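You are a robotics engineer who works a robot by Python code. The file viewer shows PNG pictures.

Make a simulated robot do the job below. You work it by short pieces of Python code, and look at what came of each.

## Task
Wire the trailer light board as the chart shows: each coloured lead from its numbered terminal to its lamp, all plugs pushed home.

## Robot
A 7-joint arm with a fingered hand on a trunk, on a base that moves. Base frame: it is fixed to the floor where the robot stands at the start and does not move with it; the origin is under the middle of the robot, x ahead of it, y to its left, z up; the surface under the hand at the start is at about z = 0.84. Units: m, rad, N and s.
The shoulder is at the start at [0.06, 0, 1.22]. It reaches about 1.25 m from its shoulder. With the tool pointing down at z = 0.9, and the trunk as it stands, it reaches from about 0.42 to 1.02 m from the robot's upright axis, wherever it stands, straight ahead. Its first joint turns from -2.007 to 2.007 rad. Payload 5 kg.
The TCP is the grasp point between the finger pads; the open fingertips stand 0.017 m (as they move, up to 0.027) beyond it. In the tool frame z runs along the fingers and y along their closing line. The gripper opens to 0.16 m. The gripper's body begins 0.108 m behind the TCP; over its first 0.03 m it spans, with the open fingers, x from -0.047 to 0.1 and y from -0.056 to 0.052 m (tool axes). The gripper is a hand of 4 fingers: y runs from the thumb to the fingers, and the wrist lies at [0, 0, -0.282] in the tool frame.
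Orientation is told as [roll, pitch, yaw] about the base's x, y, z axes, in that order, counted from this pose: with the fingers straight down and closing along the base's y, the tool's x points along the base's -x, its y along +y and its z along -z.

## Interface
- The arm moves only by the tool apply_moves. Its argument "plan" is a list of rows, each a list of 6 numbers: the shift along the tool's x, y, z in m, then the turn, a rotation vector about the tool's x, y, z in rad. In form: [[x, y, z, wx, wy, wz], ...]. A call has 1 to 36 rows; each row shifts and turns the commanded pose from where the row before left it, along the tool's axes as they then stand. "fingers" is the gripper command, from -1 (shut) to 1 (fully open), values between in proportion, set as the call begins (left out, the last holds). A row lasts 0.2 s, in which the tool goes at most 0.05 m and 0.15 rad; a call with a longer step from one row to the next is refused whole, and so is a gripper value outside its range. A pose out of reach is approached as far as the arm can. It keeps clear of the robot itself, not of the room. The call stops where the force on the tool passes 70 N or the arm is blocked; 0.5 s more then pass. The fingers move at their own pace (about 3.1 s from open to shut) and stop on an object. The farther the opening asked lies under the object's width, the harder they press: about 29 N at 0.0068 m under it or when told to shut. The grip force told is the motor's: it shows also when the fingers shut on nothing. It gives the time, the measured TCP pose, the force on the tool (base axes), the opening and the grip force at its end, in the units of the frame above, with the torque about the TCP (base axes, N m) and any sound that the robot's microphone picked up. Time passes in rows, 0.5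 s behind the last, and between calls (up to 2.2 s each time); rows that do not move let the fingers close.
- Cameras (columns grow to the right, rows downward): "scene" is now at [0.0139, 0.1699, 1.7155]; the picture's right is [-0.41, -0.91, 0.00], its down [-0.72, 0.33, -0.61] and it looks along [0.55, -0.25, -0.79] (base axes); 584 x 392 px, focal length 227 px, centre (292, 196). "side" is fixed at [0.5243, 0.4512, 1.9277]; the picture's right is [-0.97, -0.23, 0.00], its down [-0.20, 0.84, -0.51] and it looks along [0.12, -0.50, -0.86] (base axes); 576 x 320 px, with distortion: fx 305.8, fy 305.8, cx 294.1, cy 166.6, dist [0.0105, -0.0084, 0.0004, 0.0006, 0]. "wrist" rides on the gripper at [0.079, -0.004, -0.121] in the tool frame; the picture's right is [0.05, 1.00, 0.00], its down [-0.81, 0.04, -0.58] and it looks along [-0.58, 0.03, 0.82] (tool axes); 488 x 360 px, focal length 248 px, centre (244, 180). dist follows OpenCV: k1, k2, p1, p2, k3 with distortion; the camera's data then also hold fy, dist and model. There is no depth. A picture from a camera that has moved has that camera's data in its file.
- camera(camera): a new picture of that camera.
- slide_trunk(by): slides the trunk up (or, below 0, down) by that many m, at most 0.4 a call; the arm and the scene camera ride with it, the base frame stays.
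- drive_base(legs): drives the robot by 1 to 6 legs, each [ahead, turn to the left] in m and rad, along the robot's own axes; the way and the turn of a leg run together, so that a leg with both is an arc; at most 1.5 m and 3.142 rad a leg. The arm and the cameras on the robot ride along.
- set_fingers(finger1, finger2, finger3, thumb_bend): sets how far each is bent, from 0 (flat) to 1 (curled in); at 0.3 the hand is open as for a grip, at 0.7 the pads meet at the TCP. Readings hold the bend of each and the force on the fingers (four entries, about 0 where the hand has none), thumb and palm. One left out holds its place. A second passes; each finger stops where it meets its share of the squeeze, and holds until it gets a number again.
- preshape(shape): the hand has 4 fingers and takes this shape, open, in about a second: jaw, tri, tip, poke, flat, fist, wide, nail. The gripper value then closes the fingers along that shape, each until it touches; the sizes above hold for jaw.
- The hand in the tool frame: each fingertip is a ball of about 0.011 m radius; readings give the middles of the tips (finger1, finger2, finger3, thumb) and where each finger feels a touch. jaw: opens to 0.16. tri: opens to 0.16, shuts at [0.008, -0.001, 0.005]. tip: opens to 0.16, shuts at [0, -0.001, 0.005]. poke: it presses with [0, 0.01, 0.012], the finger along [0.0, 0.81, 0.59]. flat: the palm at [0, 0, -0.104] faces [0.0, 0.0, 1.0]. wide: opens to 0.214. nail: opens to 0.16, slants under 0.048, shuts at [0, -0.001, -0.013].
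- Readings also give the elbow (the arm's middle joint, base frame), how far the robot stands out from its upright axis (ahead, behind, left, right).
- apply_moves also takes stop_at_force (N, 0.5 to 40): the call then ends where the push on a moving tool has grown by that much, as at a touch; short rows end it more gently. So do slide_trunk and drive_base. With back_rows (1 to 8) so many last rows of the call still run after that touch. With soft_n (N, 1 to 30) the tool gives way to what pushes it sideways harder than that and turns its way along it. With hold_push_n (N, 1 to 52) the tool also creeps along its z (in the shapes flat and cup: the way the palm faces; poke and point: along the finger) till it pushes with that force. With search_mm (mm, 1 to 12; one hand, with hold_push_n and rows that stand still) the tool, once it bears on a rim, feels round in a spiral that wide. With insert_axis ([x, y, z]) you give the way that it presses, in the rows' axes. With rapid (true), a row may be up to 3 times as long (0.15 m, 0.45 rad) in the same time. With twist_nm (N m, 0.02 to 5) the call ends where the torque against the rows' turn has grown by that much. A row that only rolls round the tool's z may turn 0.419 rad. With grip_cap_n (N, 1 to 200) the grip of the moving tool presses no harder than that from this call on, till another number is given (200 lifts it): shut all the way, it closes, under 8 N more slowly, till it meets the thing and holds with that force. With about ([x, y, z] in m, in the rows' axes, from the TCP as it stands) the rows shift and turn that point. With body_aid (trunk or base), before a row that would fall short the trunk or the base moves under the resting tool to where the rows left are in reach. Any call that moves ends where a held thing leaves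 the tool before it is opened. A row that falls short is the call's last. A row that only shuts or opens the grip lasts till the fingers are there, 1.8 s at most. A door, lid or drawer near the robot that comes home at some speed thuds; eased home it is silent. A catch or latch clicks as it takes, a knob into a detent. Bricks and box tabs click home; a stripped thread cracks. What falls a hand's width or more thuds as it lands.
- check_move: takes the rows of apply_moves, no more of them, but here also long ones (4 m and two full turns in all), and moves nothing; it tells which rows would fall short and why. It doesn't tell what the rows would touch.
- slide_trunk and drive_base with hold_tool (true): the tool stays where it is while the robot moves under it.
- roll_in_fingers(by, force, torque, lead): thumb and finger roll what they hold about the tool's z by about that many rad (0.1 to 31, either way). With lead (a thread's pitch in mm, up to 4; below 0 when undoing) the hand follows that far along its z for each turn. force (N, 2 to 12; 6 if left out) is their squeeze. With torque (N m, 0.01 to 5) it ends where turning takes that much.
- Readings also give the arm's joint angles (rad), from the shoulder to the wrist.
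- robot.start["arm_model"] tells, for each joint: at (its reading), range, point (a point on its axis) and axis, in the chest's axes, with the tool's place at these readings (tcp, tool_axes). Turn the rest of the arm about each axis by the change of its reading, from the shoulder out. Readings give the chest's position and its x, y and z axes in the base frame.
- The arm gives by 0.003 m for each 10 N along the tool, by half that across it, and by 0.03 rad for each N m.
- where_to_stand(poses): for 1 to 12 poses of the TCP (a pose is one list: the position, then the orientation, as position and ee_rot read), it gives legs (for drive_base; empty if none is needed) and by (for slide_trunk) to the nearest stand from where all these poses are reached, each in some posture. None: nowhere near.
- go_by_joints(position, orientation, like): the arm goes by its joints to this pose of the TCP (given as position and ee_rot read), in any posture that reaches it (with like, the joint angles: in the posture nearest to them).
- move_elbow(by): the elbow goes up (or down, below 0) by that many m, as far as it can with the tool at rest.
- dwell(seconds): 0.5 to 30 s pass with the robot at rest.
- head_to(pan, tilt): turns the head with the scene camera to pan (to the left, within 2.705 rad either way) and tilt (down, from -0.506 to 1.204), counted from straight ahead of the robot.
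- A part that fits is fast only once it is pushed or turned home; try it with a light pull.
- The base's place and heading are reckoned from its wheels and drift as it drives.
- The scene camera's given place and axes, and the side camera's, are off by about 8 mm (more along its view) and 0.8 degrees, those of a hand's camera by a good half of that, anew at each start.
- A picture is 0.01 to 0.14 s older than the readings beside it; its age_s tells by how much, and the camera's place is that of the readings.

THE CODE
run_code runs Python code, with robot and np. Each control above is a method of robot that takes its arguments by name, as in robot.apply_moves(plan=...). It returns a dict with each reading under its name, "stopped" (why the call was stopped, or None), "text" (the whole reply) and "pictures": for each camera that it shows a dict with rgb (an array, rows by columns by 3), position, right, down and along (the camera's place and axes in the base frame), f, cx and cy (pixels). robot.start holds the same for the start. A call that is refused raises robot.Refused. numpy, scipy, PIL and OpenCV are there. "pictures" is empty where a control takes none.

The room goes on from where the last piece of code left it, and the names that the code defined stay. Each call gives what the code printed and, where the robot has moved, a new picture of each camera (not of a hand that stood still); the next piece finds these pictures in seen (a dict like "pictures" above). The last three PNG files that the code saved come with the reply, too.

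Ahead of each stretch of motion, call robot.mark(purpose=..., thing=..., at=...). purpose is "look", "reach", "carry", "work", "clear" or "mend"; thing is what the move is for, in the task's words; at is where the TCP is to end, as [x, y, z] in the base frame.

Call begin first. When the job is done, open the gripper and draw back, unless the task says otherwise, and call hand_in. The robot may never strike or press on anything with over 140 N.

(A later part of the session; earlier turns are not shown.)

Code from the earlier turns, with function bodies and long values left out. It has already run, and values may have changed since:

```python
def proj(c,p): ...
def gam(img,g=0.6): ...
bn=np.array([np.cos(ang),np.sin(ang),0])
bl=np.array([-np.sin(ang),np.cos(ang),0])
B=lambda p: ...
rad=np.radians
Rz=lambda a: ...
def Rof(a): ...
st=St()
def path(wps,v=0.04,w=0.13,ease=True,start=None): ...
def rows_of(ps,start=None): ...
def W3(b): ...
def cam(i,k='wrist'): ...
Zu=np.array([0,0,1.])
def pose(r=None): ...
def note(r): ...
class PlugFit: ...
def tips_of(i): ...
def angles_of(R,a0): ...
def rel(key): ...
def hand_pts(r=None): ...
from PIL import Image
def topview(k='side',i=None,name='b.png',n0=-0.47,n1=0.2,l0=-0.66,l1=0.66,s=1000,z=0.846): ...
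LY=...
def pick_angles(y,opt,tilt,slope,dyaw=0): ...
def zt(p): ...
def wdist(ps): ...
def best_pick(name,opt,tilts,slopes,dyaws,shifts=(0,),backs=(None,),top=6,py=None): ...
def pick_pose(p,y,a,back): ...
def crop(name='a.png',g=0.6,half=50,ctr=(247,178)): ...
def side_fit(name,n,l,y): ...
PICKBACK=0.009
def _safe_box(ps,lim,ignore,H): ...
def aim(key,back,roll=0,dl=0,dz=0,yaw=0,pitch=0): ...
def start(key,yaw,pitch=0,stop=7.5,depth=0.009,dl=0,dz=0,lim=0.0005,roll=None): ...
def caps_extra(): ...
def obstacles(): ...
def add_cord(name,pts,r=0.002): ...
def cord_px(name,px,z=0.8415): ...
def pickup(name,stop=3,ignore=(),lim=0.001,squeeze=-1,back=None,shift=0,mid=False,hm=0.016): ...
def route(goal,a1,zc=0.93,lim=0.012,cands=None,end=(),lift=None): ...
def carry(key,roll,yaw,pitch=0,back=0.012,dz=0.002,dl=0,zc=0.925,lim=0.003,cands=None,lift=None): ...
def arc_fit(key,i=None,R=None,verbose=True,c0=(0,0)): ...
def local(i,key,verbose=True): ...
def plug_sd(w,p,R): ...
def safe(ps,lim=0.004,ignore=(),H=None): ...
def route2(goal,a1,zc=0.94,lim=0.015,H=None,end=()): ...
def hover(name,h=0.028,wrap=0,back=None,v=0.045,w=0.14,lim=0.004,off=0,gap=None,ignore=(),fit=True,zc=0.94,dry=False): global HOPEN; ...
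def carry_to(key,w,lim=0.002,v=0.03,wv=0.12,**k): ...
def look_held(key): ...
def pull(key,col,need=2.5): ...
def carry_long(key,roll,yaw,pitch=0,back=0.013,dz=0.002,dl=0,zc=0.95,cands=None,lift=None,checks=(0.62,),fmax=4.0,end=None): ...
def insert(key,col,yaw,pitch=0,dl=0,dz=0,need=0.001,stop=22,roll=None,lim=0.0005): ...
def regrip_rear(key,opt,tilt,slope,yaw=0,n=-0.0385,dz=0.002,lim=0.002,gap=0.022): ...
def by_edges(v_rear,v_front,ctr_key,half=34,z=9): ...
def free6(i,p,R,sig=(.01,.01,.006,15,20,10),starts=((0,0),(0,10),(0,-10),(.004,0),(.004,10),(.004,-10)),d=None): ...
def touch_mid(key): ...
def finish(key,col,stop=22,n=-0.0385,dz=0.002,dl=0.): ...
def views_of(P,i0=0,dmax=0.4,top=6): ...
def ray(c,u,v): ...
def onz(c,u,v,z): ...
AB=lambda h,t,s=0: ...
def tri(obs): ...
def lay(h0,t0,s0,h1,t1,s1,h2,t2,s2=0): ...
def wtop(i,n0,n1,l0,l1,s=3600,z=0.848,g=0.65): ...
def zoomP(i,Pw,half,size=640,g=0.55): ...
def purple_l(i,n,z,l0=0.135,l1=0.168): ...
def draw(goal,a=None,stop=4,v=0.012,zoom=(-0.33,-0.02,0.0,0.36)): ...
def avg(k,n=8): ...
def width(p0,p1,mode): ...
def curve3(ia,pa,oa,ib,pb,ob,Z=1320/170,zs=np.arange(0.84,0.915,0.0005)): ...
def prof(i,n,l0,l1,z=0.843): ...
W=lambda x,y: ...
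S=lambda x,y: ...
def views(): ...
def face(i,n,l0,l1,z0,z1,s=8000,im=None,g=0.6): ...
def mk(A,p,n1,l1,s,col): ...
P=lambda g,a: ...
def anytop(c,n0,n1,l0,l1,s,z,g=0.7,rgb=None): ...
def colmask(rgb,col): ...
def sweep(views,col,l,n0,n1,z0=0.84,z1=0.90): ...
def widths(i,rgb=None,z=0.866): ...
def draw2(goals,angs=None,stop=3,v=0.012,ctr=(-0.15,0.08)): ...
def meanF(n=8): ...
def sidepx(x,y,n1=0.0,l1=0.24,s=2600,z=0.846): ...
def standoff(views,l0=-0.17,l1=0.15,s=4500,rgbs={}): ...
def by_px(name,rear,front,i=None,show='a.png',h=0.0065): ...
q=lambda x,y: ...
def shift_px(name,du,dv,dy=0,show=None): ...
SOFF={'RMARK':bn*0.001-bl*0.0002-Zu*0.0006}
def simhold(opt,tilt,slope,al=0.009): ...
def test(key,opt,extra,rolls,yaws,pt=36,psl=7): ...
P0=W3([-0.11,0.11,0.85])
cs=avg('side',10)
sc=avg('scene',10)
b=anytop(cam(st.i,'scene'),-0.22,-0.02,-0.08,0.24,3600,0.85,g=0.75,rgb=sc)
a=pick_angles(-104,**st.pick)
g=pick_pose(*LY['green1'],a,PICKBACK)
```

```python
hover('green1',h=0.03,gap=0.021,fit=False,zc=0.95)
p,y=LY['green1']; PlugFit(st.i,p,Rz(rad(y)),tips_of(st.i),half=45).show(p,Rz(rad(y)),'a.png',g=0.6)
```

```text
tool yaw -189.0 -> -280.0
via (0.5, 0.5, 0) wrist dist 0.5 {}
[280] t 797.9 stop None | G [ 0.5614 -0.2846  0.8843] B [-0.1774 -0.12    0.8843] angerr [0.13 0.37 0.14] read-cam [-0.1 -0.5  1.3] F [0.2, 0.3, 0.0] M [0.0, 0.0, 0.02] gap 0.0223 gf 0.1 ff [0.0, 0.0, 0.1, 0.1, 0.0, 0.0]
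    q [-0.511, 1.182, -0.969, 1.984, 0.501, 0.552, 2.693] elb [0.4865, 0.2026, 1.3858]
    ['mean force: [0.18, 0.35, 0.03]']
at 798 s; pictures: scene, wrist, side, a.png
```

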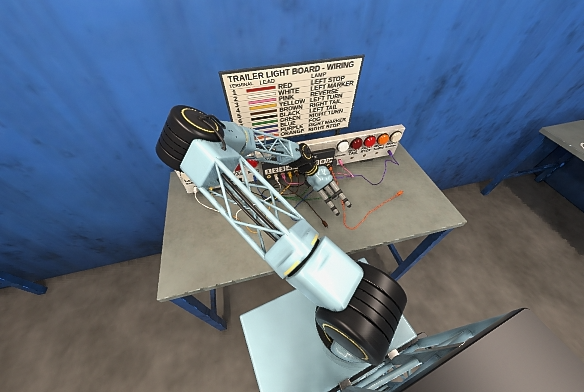

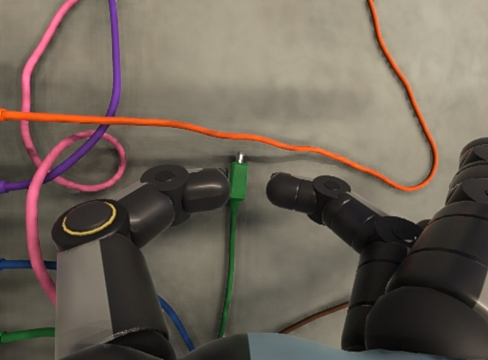

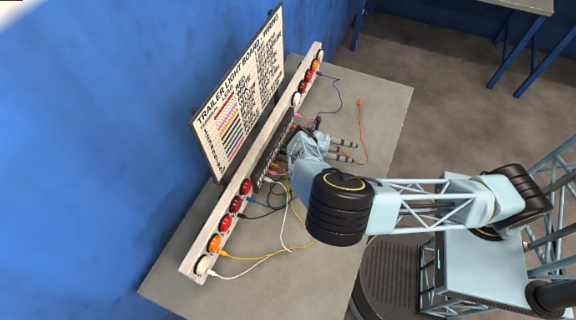

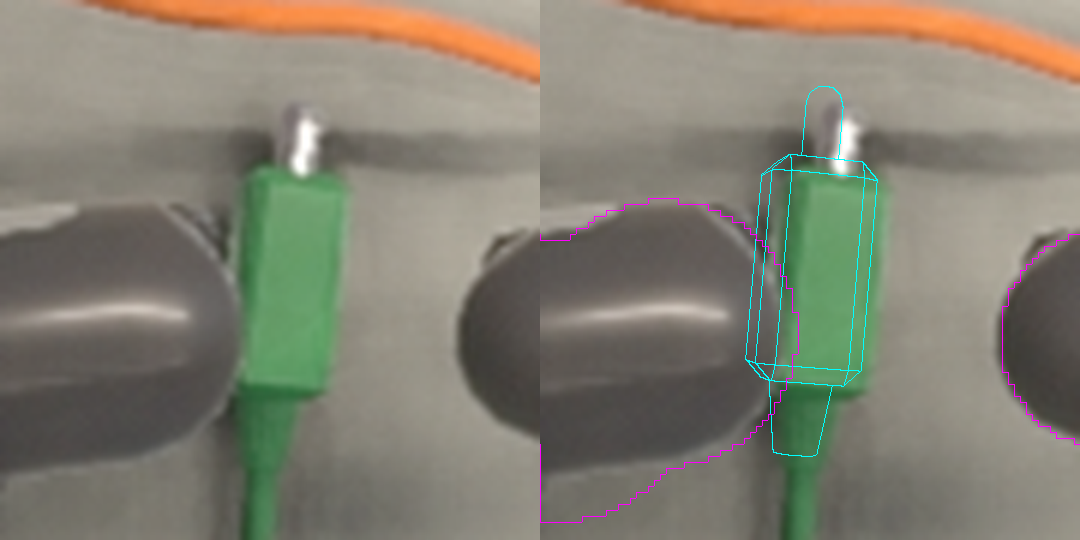

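```python
shift_px('green1',2.3,2.2,0.5,show='b.png')
pickup('green1')
crop()
```

```text
green1 [-0.1788 -0.1254  0.8461] -103.5
[281] t 800.6 stop stopped in row 9: the force on the tool changed by as much as was asked; the commanded pose now lies on the row's line, as far along as the tool got | G [ 0.5609 -0.2791  0.8575] B [-0.1789 -0.1147  0.8575] angerr [-0.08 -0.18  0.  ] read-cam [-0.7  2.8 -0.8] F [0.2, 0.2, 2.9] M [0.01, -0.04, 0.0] gap 0.0216 gf 0.0 ff [0.1, 0.0, 0.0, 0.0, 1.5, 0.0]
    q [-0.508, 1.216, -0.934, 1.979, 0.531, 0.513, 2.704] elb [0.4951, 0.2023, 1.3663]
    ['touch: [-, -, -, [-0.0073, -0.0242, -0.002]]', "stopped in row 9: the force on the tool changed by as much as was asked; the commanded pose now lies on the row's line, as far along as the tool got"]
   tip heights mm [59.  21.4 24.7 14.9] touch z [None, None, None, 0.8408] zt 0.8395 off along,across mm -1.6 -0.8
[282] t 803.3 stop None | G [ 0.563  -0.2788  0.8579] B [-0.1768 -0.1141  0.8579] angerr [-0.03 -0.17  0.09] read-cam [-1.5  0.6 -1.3] F [-0.5, -0.2, 2.4] M [0.01, -0.04, -0.03] gap 0.1272 gf 23.3 ff [0.0, 24.1, 0.0, 0.1, 22.8, 0.0]
    q [-0.506, 1.216, -0.934, 1.979, 0.531, 0.513, 2.702] elb [0.4951, 0.2023, 1.3663]
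    ['mean force: [0.36, 0.27, 2.63]', 'touch: [-, [-0.0004, 0.0057, -0.005], -, [-0.0029, -0.007, -0.0047]]']
   tips [-0.0002, 0.012, -0.012] [0.0, -0.0161, -0.0139] behind centre mm 11.6
held: shift mm [-2.7 -0.  -0.1] rot [-0.9  1.2 -1.1] cost 15123 [16333, 16797, 16013, 17873, 16007] tips mid in plug mm [-9.1  1.2 10.4]
   plug roll,pitch,yaw [ -7.7   1.1 -99.6] pinch square to -98.5
at 803 s; pictures: scene, wrist, side, b.png, a.png
```

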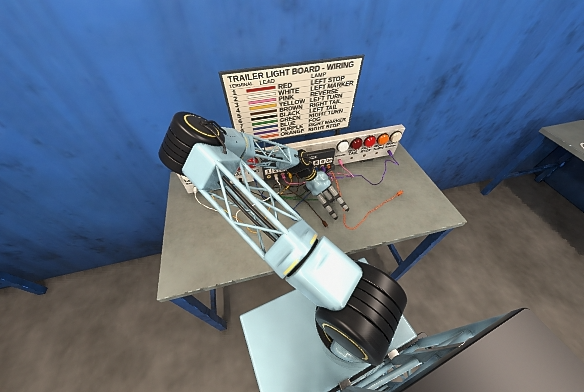

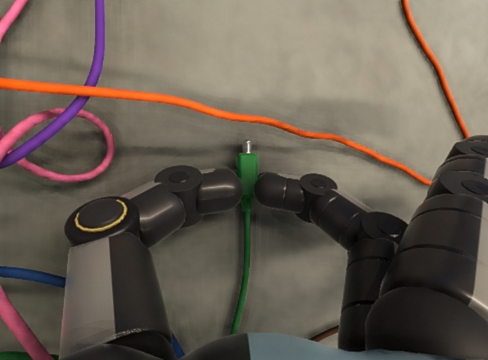

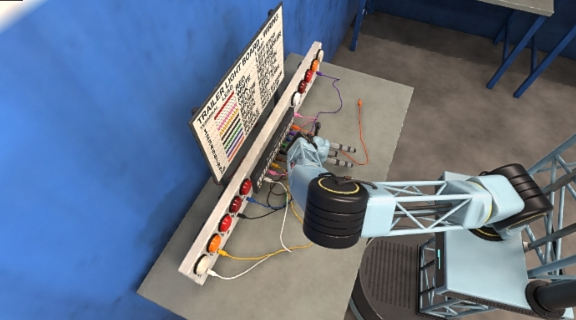

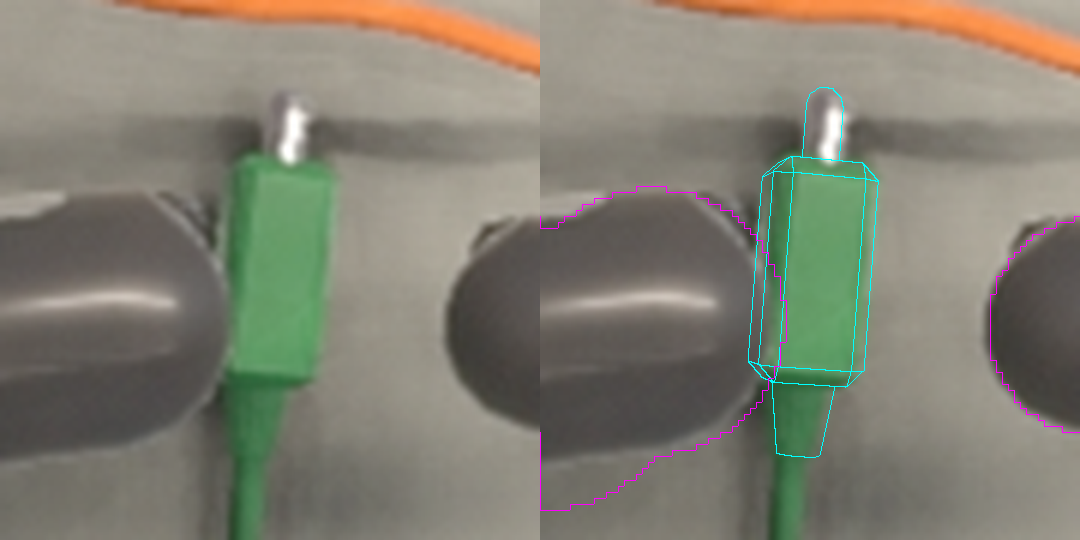

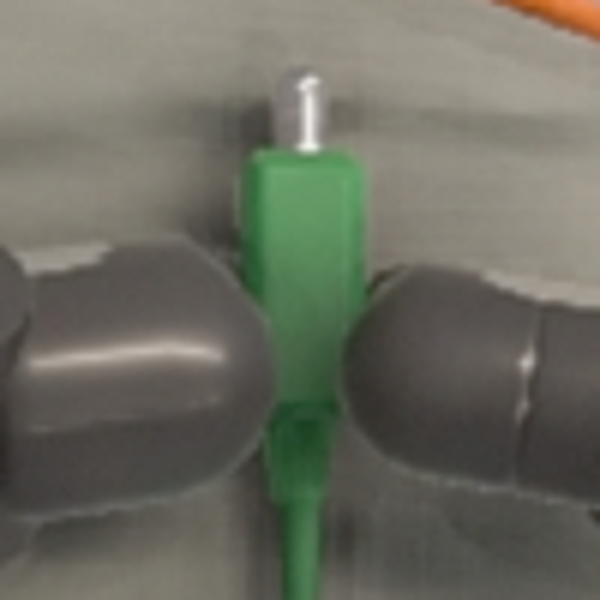

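```python
cs=avg('side',6); sc=avg('scene',6)
Image.fromarray(anytop(cam(st.i,'side'),-0.30,0.02,-0.60,-0.14,2400,0.846,g=0.75,rgb=cs)).save('a.png')
Image.fromarray(anytop(cam(st.i,'scene'),-0.30,0.02,-0.60,-0.14,2400,0.846,g=0.75,rgb=sc)).save('b.png')
print(B(np.array(cam(st.i,'side')['position'])),B(np.array(cam(st.i,'scene')['position'])))
```

```text
[-0.3405  0.5972  1.9273] [-0.7838  0.2279  1.7042]
at 803 s; pictures: a.png, b.png
```

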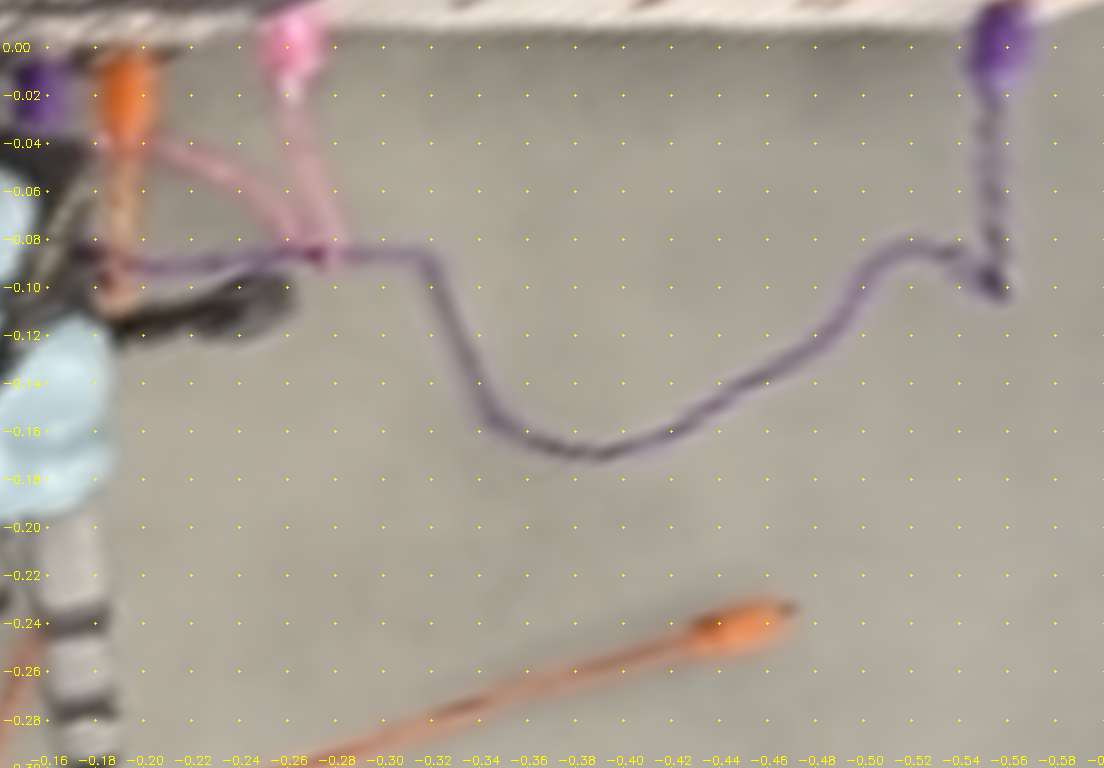

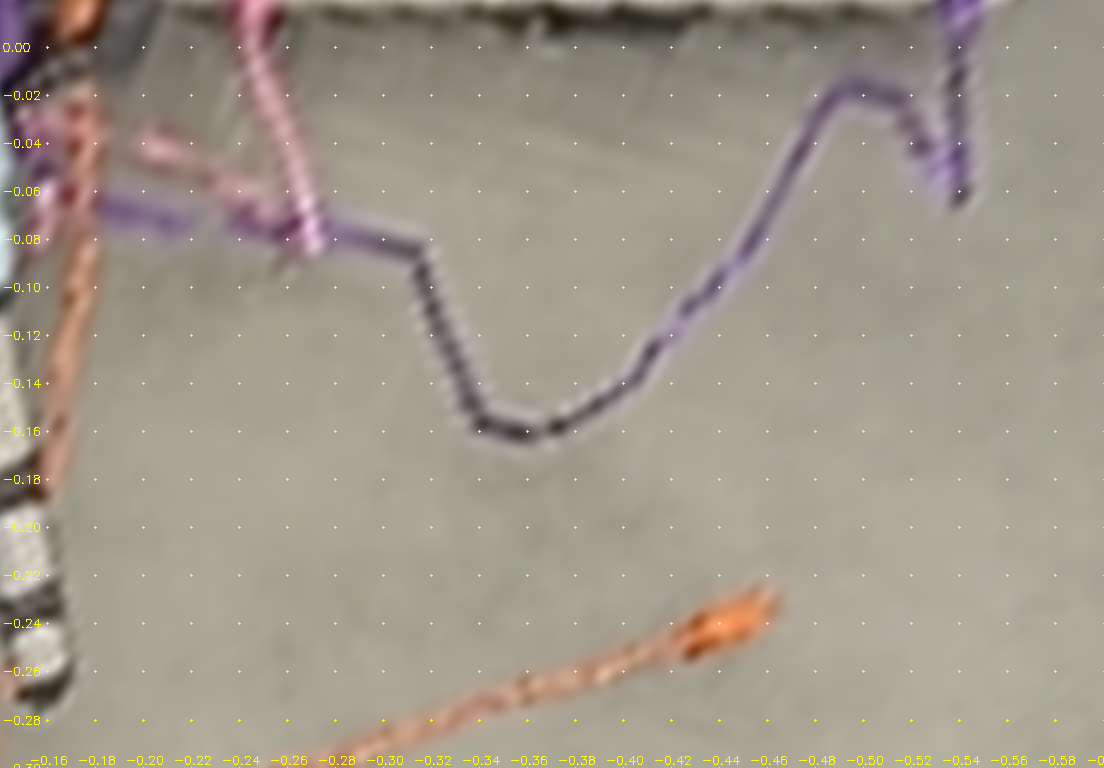

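```python
a0=st.a.copy()
draw2([[-0.177,-0.120,0.885],[-0.172,-0.17,0.905],[-0.155,-0.28,0.925]],[a0,a0+[2,0,0,0],a0+[12,0,0,0]],stop=3.5,v=0.012,ctr=(-0.15,0.04))
```

```text
[283] t 812.3 stop None | G [ 0.5542 -0.4467  0.9251] B [-0.1567 -0.281   0.9251] angerr [-0.04 -0.05 11.73] read-cam [-0.1  0.1 -2.2] F [-0.1, 0.6, 0.1] M [-0.03, 0.03, -0.01] gap 0.1277 gf 22.6 ff [0.0, 23.2, 0.0, 0.1, 22.3, 0.0]
    q [-0.29, 1.065, -0.969, 2.002, 0.503, 0.323, 2.293] elb [0.4969, 0.0926, 1.4365]
    ['touch: [-, [-0.0006, 0.006, -0.0053], -, [-0.0022, -0.0067, -0.0044]]']
at 813 s; pictures: scene, wrist, side, a.png, b.png
```

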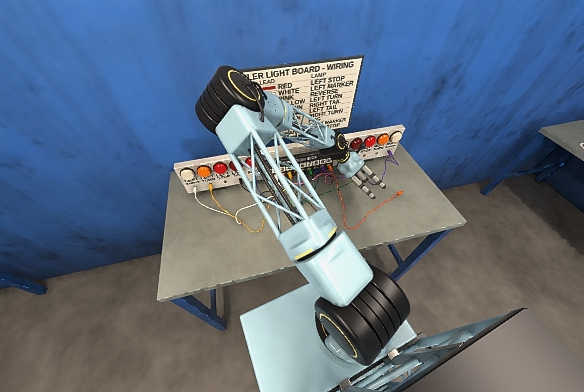

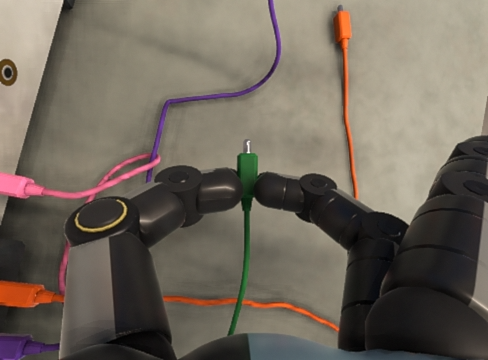

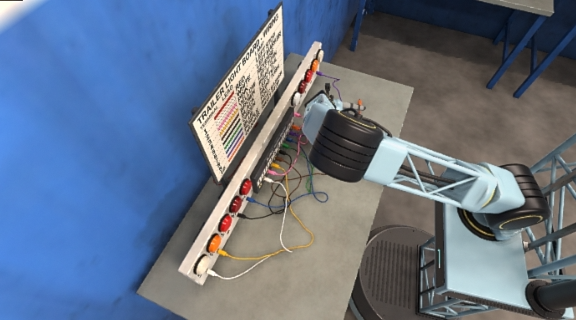

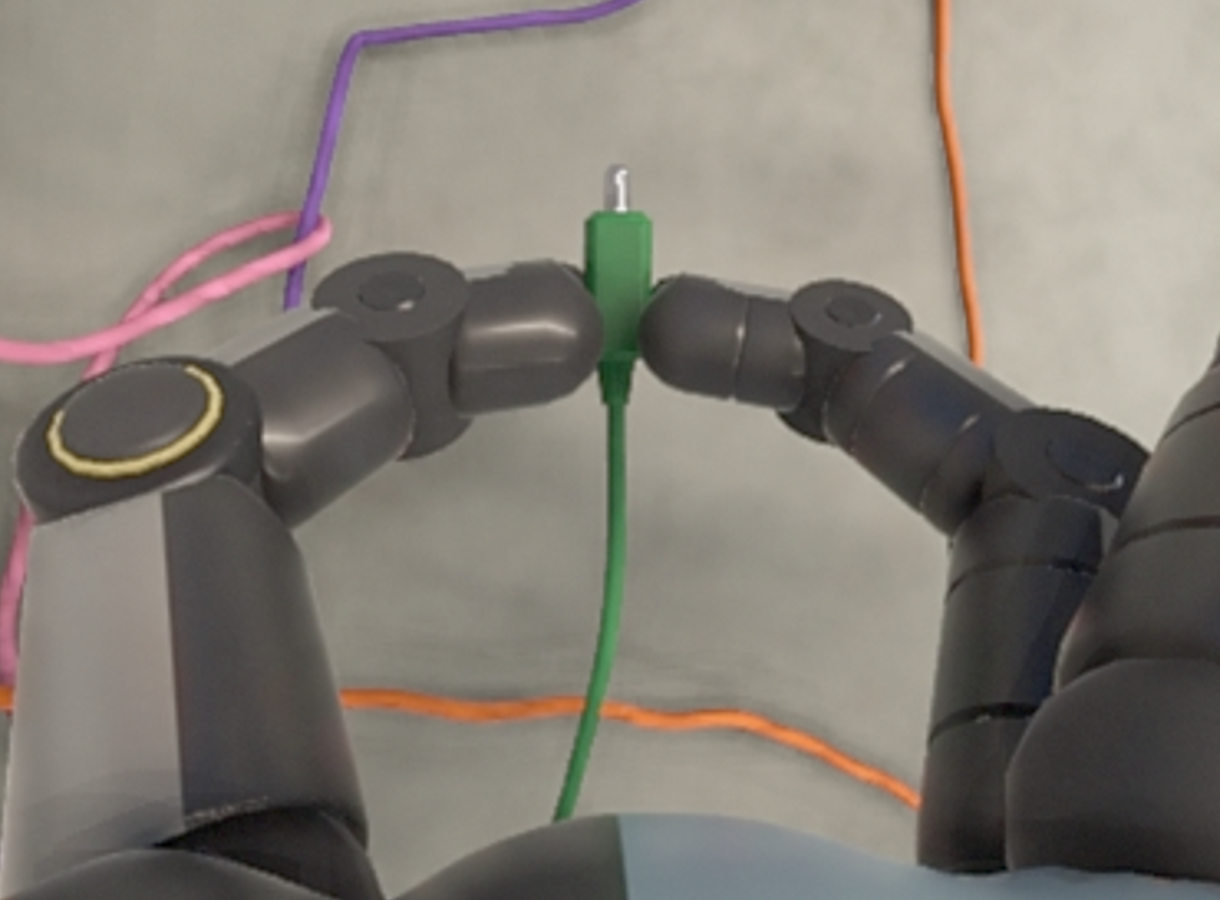

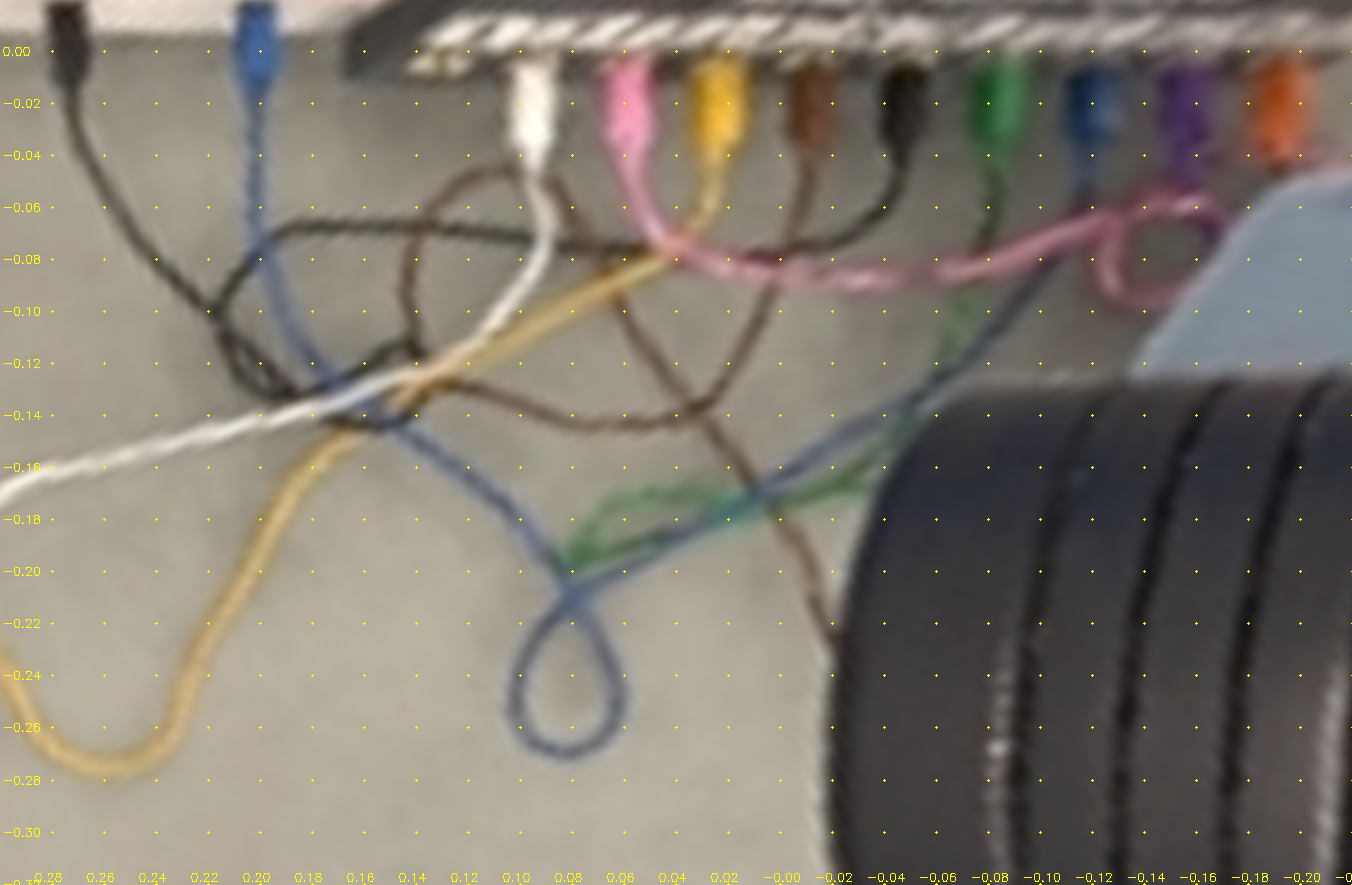

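```python
def dens(pl,s=0.002):
    pl=np.array(pl,float); d=np.r_[0,np.cumsum(np.linalg.norm(np.diff(pl,axis=0),axis=1))]; t=np.arange(0,d[-1],s)
    return np.c_[[np.interp(t,d,pl[:,k]) for k in range(pl.shape[1])]].T
def lift3(sidepl,scenepl,z0=0.846):
    c1=B(np.array(cam(st.i,'side')['position'])); c2=B(np.array(cam(st.i,'scene')['position'])); S=dens(scenepl); out=[]
    for q in sidepl:
        hs=np.arange(0,0.16,0.002); Q=np.r_[q,z0]; Pp=Q+(c1-Q)*(hs/(c1[2]-z0))[:,None]
        R2=c2+(Pp-c2)*((c2[2]-z0)/(c2[2]-Pp[:,2]))[:,None]
        d=np.linalg.norm(R2[:,None,:2]-S[None],axis=2).min(1); k=d.argmin(); out.append(Pp[k]); print(Pp[k].round(3),round(d[k],4))
    return np.array(out)
ARCH=lift3([(-0.087,-0.318),(-0.155,-0.343),(-0.17,-0.39),(-0.16,-0.42),(-0.14,-0.452),(-0.12,-0.487),(-0.09,-0.505),(-0.082,-0.52),(-0.088,-0.54),(-0.102,-0.556)],
 [(-0.085,-0.315),(-0.157,-0.34),(-0.162,-0.36),(-0.14,-0.402),(-0.09,-0.448),(-0.025,-0.485),(-0.016,-0.495),(-0.022,-0.515),(-0.06,-0.538),(0,-0.538)])
g,a=aim('RTURN',0.013,roll=0,yaw=-3,dz=0.002); print(B(g),a); R=Rof(a); p=g-R@st.G
for n,h in hand_pts().items():
    if n in('f1','f2','f3','th','th2'):
        w=np.array([B(x) for x in p+h[:,:3]@R.T]); print(n); print(np.c_[w,h[:,3]][::max(1,len(w)//5)].round(3))
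```

```text
[-0.088 -0.315  0.85 ] 0.0022
[-0.174 -0.247  0.956] 0.0023
[-0.175 -0.359  0.88 ] 0.0009
[-0.168 -0.375  0.894] 0.0006
[-0.152 -0.388  0.912] 0.0009
[-0.14  -0.387  0.946] 0.0002
[-0.113 -0.403  0.946] 0.0007
[-0.105 -0.419  0.944] 0.0002
[-0.105 -0.464  0.918] 0.0005
[-0.124 -0.447  0.948] 0.0002
[-0.013  -0.4305  0.8964] [-192.5031  -37.1077    0.1081    3.    ]
f1
[[-0.032 -0.553  0.931  0.011]
 [-0.043 -0.533  0.946  0.011]
 [-0.053 -0.513  0.962  0.011]
 [-0.064 -0.493  0.977  0.011]
 [-0.075 -0.473  0.992  0.011]]
f2
[[-0.046 -0.442  0.907  0.01 ]
 [-0.05  -0.457  0.911  0.01 ]
 [-0.052 -0.465  0.914  0.011]
 [-0.064 -0.477  0.929  0.011]
 [-0.076 -0.49   0.943  0.011]
 [-0.083 -0.483  0.953  0.012]
 [-0.097 -0.469  0.972  0.012]]
f3
[[-0.082 -0.555  0.897  0.011]
 [-0.092 -0.534  0.912  0.011]
 [-0.103 -0.513  0.927  0.011]
 [-0.113 -0.492  0.941  0.011]
 [-0.123 -0.471  0.956  0.011]]
th
[[-0.045 -0.414  0.907  0.012]
 [-0.045 -0.405  0.908  0.012]
 [-0.046 -0.397  0.909  0.012]
 [-0.046 -0.388  0.911  0.012]]
th2
[[-0.046 -0.388  0.911  0.014]
 [-0.056 -0.373  0.925  0.014]
 [-0.066 -0.358  0.939  0.014]
 [-0.075 -0.364  0.95   0.016]
 [-0.092 -0.376  0.972  0.016]]
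at 813 s; pictures: none, as the robot has not moved
```

```python
def carry_w(key,w,checks=(0.55,),fmax=3.5,dry=False):
    ps=path(w,0.04,0.13); a=w[-1][1]
    bad=safe(ps[2:],0.003); rows=rows_of(ps); rr=rows if len(rows)<=36 else rows_of(path(w,0.04*len(rows)/33,0.13*len(rows)/33))
    t=robot.check_move(plan=rr)['text']
    if dry or bad or not t.startswith('every row is in reach'):
        print('NOT MOVED',len(rows),bad,t[:500],wdist(ps))
        if dry: return
        raise SystemExit
    robot.mark(purpose='carry',thing=st.thing,at=[float(x) for x in ps[-1][0]])
    cuts=[0]+[int(len(rows)*c) for c in checks]+[len(rows)]
    for a0,a1 in zip(cuts[:-1],cuts[1:]):
        r=robot.apply_moves(plan=rows[a0:a1]+([[0.]*6]*2 if a1==len(rows) else [])); F=np.linalg.norm(r['force']); print('   rows to',a1,'of',len(rows),'force',r['force'],'grip',r['grasp_force'])
        if r['stopped'] or (a1<len(rows) and F>fmax):
            note(r); st.a=angles_of(pose()[1],st.a*(1-a1/len(rows))+a*a1/len(rows)); topview(); print('HALTED'); raise SystemExit
    st.a=np.array(a); note(r); look_held(key)
st.soff=np.zeros(3)
g,a=aim('RTURN',0.013,roll=-1,yaw=-3,dz=0.002); a0=st.a.copy()
w=[(W3([-0.115,-0.335,0.97]),a0*0.65+a*0.35),(W3([-0.052,-0.42,0.972]),a0*0.05+a*0.95),(g-bn*0.018+Zu*0.018,a),(g,a)]
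carry_w('RTURN',w)
```

```text
rows to 7 of 14 force [0.2, -0.1, -0.3] grip 21.7
   rows to 14 of 14 force [-1.0, 0.2, -0.6] grip 21.8
[284] t 817.6 stop None | G [ 0.6695 -0.6185  0.8945] B [-0.0138 -0.4306  0.8945] angerr [ 0.18  0.02 -0.07] read-cam [-1.1  0.1  1.5] F [-1.0, 0.2, -0.6] M [0.01, 0.03, -0.03] gap 0.1281 gf 21.8 ff [0.1, 22.3, 0.1, 0.0, 21.4, 0.0]
    q [1.365, 1.035, 0.635, 1.672, -1.098, 0.091, 1.738] elb [0.1752, -0.4306, 1.4407]
    ['mean force: [0.28, 0.06, -0.06]', 'touch: [-, [-0.0011, 0.0049, -0.0042], -, [-0.0027, -0.0079, -0.0034]]']
   arc RTURN l,z mm [ 0.9 -3. ] R 8.25 inliers 29 of 29
held: shift mm [ 0.2  0.2 -0.2] rot [ 0.3 -0.4  0.1] cost 9455 [11896, 11882, 11881] tips mid in plug mm [-9.2  1.  10.6]
pin tip from RTURN: n -13.6 l -0.7 z 3.0 mm; roll,pitch,yaw [-0.5 -0.3 -2.9]
at 818 s; pictures: scene, wrist, side, a.png
```

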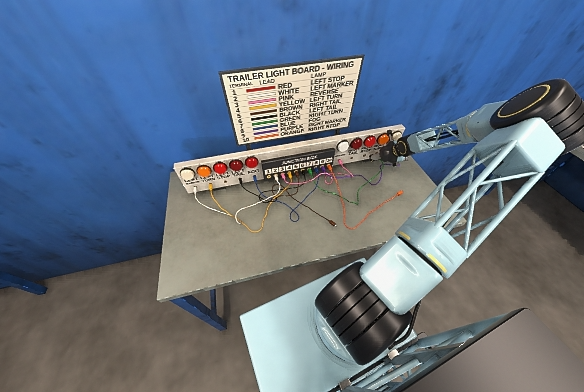

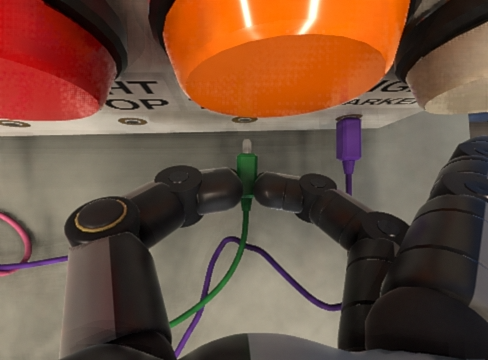

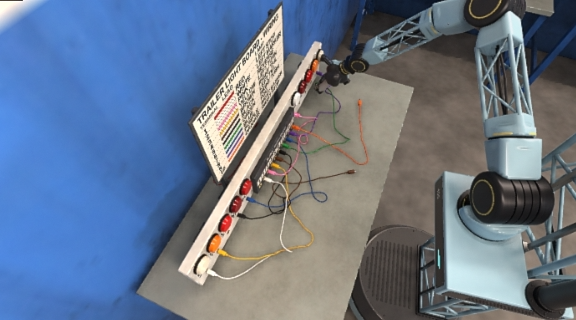

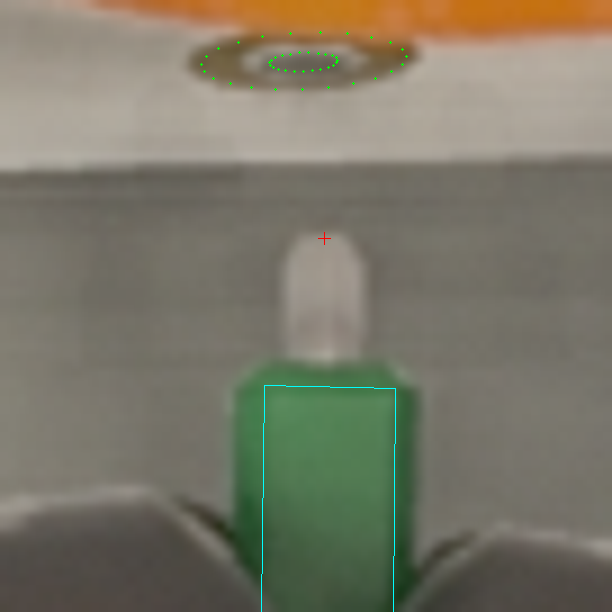

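```python
SOFF['RTURN']=bn*0.0008+bl*0.0008-Zu*0.0004
st.soff=SOFF['RTURN'].copy()
start('RTURN',yaw=-3,roll=-1)
st.soff=SOFF['RTURN'].copy(); rel('RTURN')
```

```text
[285] t 819.8 stop stopped in row 8: the force on the tool changed by as much as was asked; the commanded pose now lies on the row's line, as far along as the tool got | G [ 0.6873 -0.6191  0.8953] B [ 0.0038 -0.4282  0.8953] angerr [-0.01 -0.18  0.08] read-cam [-2.3 -0.1 -0.4] F [-1.5, 0.0, 0.3] M [0.03, 0.01, 0.03] gap 0.1282 gf 22.3 ff [0.0, 22.8, 0.0, 0.0, 22.2, 0.0]
    q [1.33, 1.042, 0.623, 1.641, -1.084, 0.103, 1.738] elb [0.192, -0.4334, 1.4395]
    ['touch: [-, [-0.001, 0.0061, -0.0037], -, [-0.0003, -0.0081, -0.0037]]', "stopped in row 8: the force on the tool changed by as much as was asked; the commanded pose now lies on the row's line, as far along as the tool got"]
   arc: too few points 0
   socket offset from 1 neighbours [1.7 0.7]
pin tip from RTURN: n 3.8 l 0.6 z 0.2 mm; roll,pitch,yaw [-1.  -0.2 -2.9]
pin tip from RTURN: n 3.0 l 1.5 z 1.4 mm; roll,pitch,yaw [-1.  -0.2 -2.9]
at 820 s; pictures: scene, wrist, side, a.png
```

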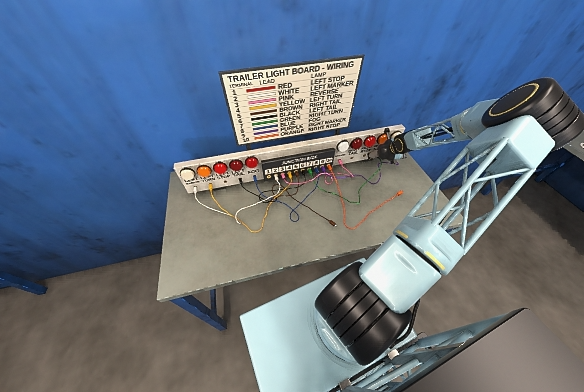

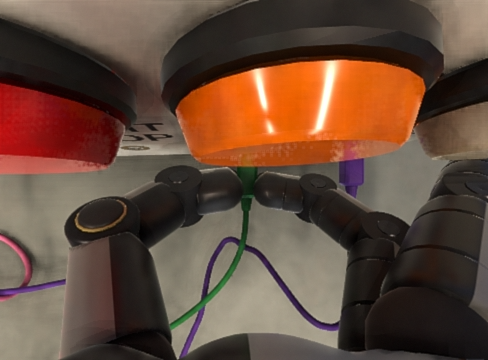

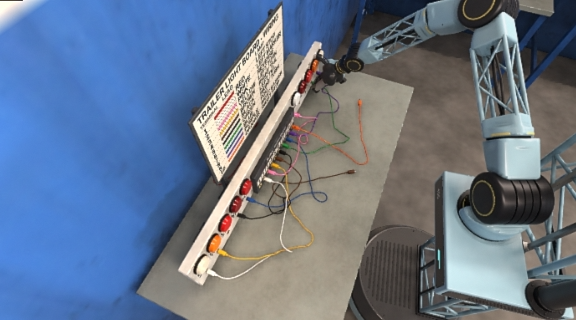

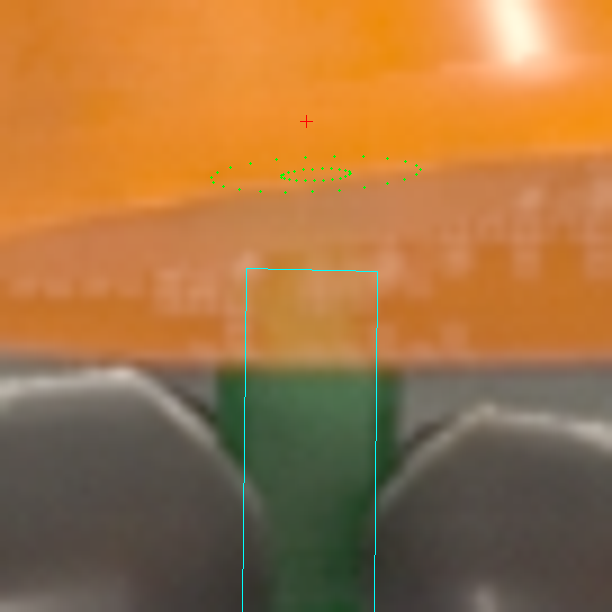

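```python
ims=[Image.fromarray(gam(cam(i)['rgb'],0.5)).resize((600,700),Image.BICUBIC,box=(218,150,278,220)) for i in (st.i-1,st.i)]
o=Image.new('RGB',(1200,700)); o.paste(ims[0],(0,0)); o.paste(ims[1],(600,0)); o.save('a.png')
```

```text
at 820 s; pictures: a.png
```

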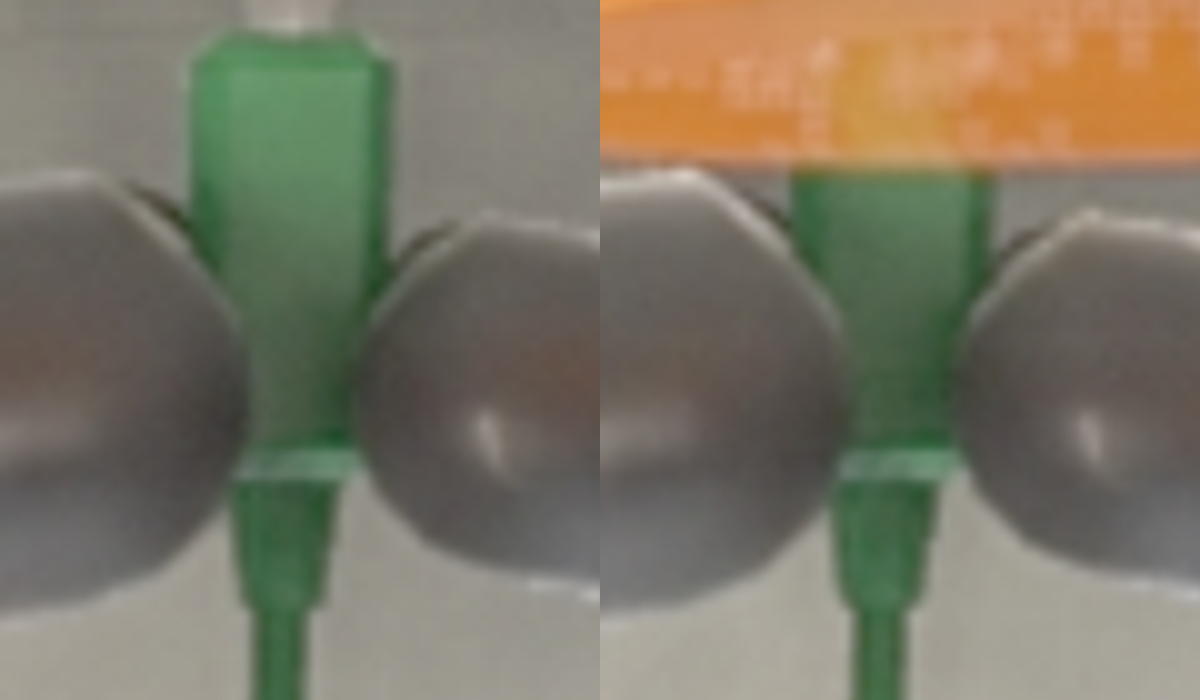

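```python
SOFF['RTURN']=bn*0.0008+bl*0.0013-Zu*0.0000
st.soff=SOFF['RTURN'].copy()
regrip_rear('RTURN','B',46,2,yaw=-2,n=-0.0385,dz=0.0035,lim=0.001)
st.soff=SOFF['RTURN'].copy()
```

```text
[286] t 822.5 stop None | G [ 0.6465 -0.6136  0.8977] B [-0.0374 -0.4297  0.8977] angerr [-0.2   0.05  0.12] read-cam [-1.1  2.  -0.1] F [0.4, 0.8, -0.3] M [0.01, 0.0, -0.02] gap 0.022 gf 0.1 ff [0.1, 0.1, 0.0, 0.1, 0.0, 0.1]
    q [1.173, 0.977, 0.319, 1.719, -0.983, -0.295, 1.756] elb [0.2387, -0.3973, 1.46]
   arc RTURN l,z mm [0.4 0.3] R 8.25 inliers 57 of 62
   tips [[-38.9, -22.2, 5.1], [-35.9, 22.6, 2.8]]
at 823 s; pictures: scene, wrist, side, a.png
```

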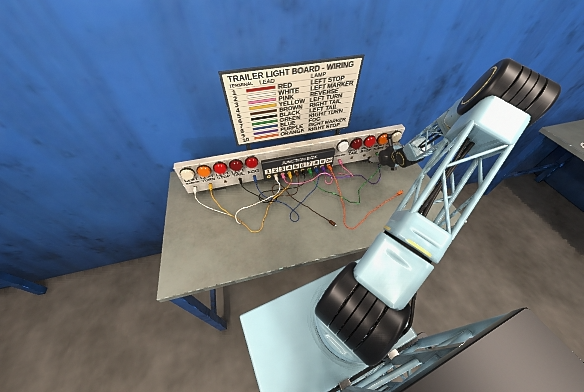

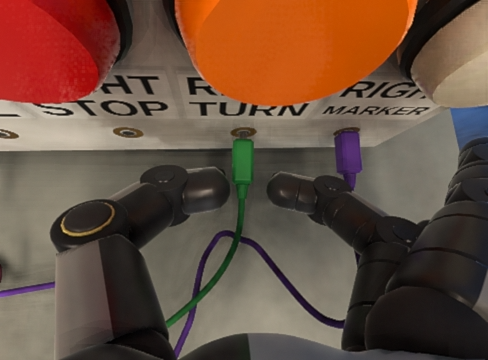

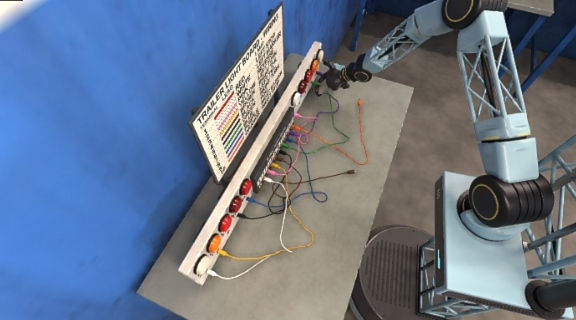

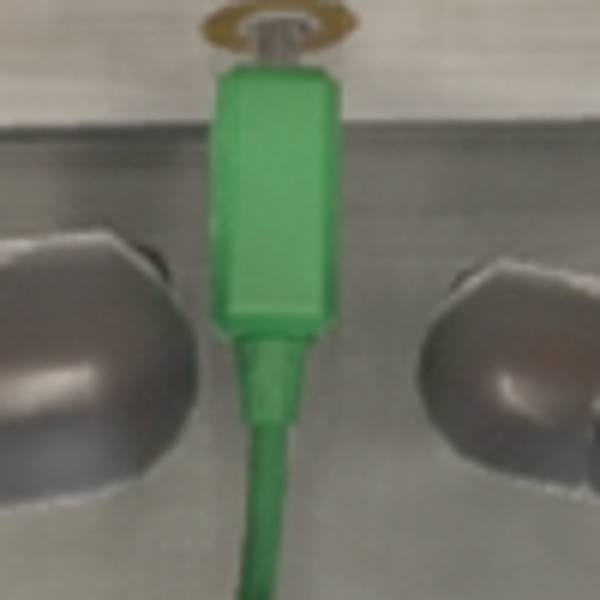

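```python
finish('RTURN','green',n=-0.0385,dz=0.003)
```

```text
trim mm [-0.3  1.8 -0.4]
   squeeze 12.6 [0.05, 0.74, 0.05, 0.57]
[287] t 824.9 stop None | G [ 0.6457 -0.6095  0.8968] B [-0.0389 -0.4258  0.8968] angerr [-0.14  0.02  0.15] read-cam [-1.3 -0.1  1. ] F [-1.4, -0.4, 0.6] M [0.03, 0.0, -0.01] gap 0.1324 gf 10.3 ff [0.0, 10.4, 0.0, 0.0, 10.2, 0.0]
    q [1.169, 0.974, 0.312, 1.726, -0.972, -0.3, 1.749] elb [0.2419, -0.3965, 1.4631]
    ['mean force: [-1.89, 0.14, 0.32]', 'touch: [-, [0.0051, 0.0044, -0.0054], -, [0.0009, -0.0089, -0.0065]]']
   pinch at [-33.3   2.8   0.3] centring [-2.2  0.2]
[288] t 826.9 stop None | G [ 0.6533 -0.6167  0.8971] B [-0.0301 -0.4316  0.8971] angerr [-0.12  0.01  0.22] read-cam [0.4 2.5 1.2] F [-21.1, 9.6, 3.6] M [-0.04, -0.15, 0.14] gap 0.1329 gf 19.6 ff [0.0, 18.5, 0.0, 0.0, 20.9, 0.0]
    q [1.178, 0.991, 0.339, 1.693, -1.0, -0.271, 1.765] elb [0.2428, -0.4026, 1.4554]
    ['touch: [-, [0.0002, 0.004, -0.0103], -, [0.004, -0.0095, -0.0077]]', 'heard: snap']
   moved n,l,z mm [ 8.7 -5.7  0.3] SNAP
[289] t 827.8 stop None | G [ 0.6517 -0.6137  0.899 ] B [-0.0322 -0.4289  0.899 ] angerr [-0.23 -0.04  0.2 ] read-cam [-0.5 -0.1 -0.8] F [-0.8, 0.1, 2.5] M [0.02, 0.02, 0.0] gap 0.1323 gf 10.9 ff [0.0, 11.7, 0.1, 0.1, 10.2, 0.0]
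    q [1.176, 0.984, 0.33, 1.707, -0.984, -0.284, 1.754] elb [0.2422, -0.3975, 1.4574]
    ['mean force: [-0.8, -0.53, 2.47]', 'touch: [-, [0.0011, 0.0037, -0.0084], -, [0.0047, -0.0092, -0.0087]]']
   pull N -0.8 hand came back mm 2.1
PULL NOT FELT
Traceback (most recent call last):
  File "code371", line 1, in <module>
    finish('RTURN','green',n=-0.0385,dz=0.003)
    ~~~~~~^^^^^^^^^^^^^^^^^^^^^^^^^^^^^^^^^^^^
  File "code207", line 16, in finish
    pull(key,col,need=0.5)
    ~~~~^^^^^^^^^^^^^^^^^^
  File "code171", line 7, in pull
    if f<need: print('PULL NOT FELT'); raise SystemExit
                                       ^^^^^^^^^^^^^^^^
SystemExit
at 828 s; pictures: scene, wrist, side, a.png
```

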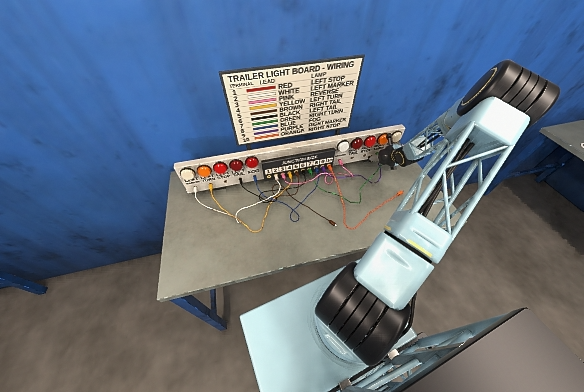

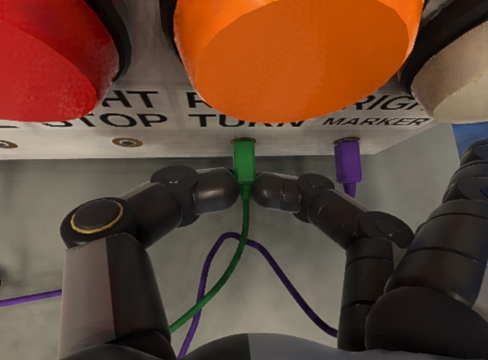

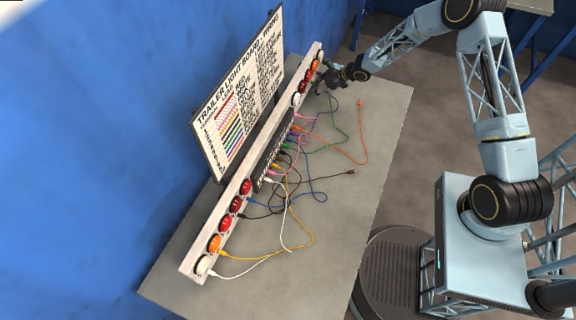

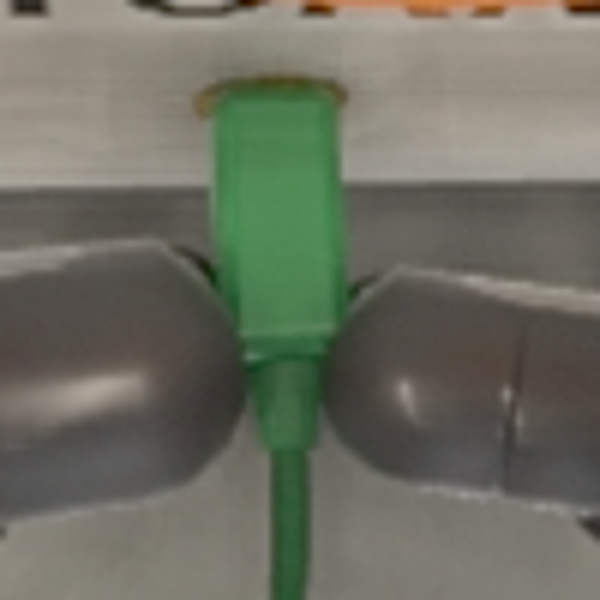

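```python
pull('RTURN','green',need=-5); crop()
```

```text
[290] t 828.7 stop None | G [ 0.6504 -0.614   0.8971] B [-0.0334 -0.4294  0.8971] angerr [-0.17 -0.05  0.19] read-cam [-0.5 -0.2 -1.9] F [3.3, 0.0, 2.6] M [-0.01, -0.02, 0.04] gap 0.1323 gf 9.1 ff [0.0, 9.4, 0.1, 0.0, 9.0, 0.1]
    q [1.176, 0.984, 0.328, 1.71, -0.983, -0.286, 1.751] elb [0.2419, -0.4018, 1.4618]
    ['mean force: [2.64, -0.81, 2.35]', 'touch: [-, [0.0022, 0.0034, -0.0049], -, [0.0035, -0.0089, -0.0053]]']
   pull N 3.3 hand came back mm 1.2
at 829 s; pictures: scene, wrist, side, a.png
```

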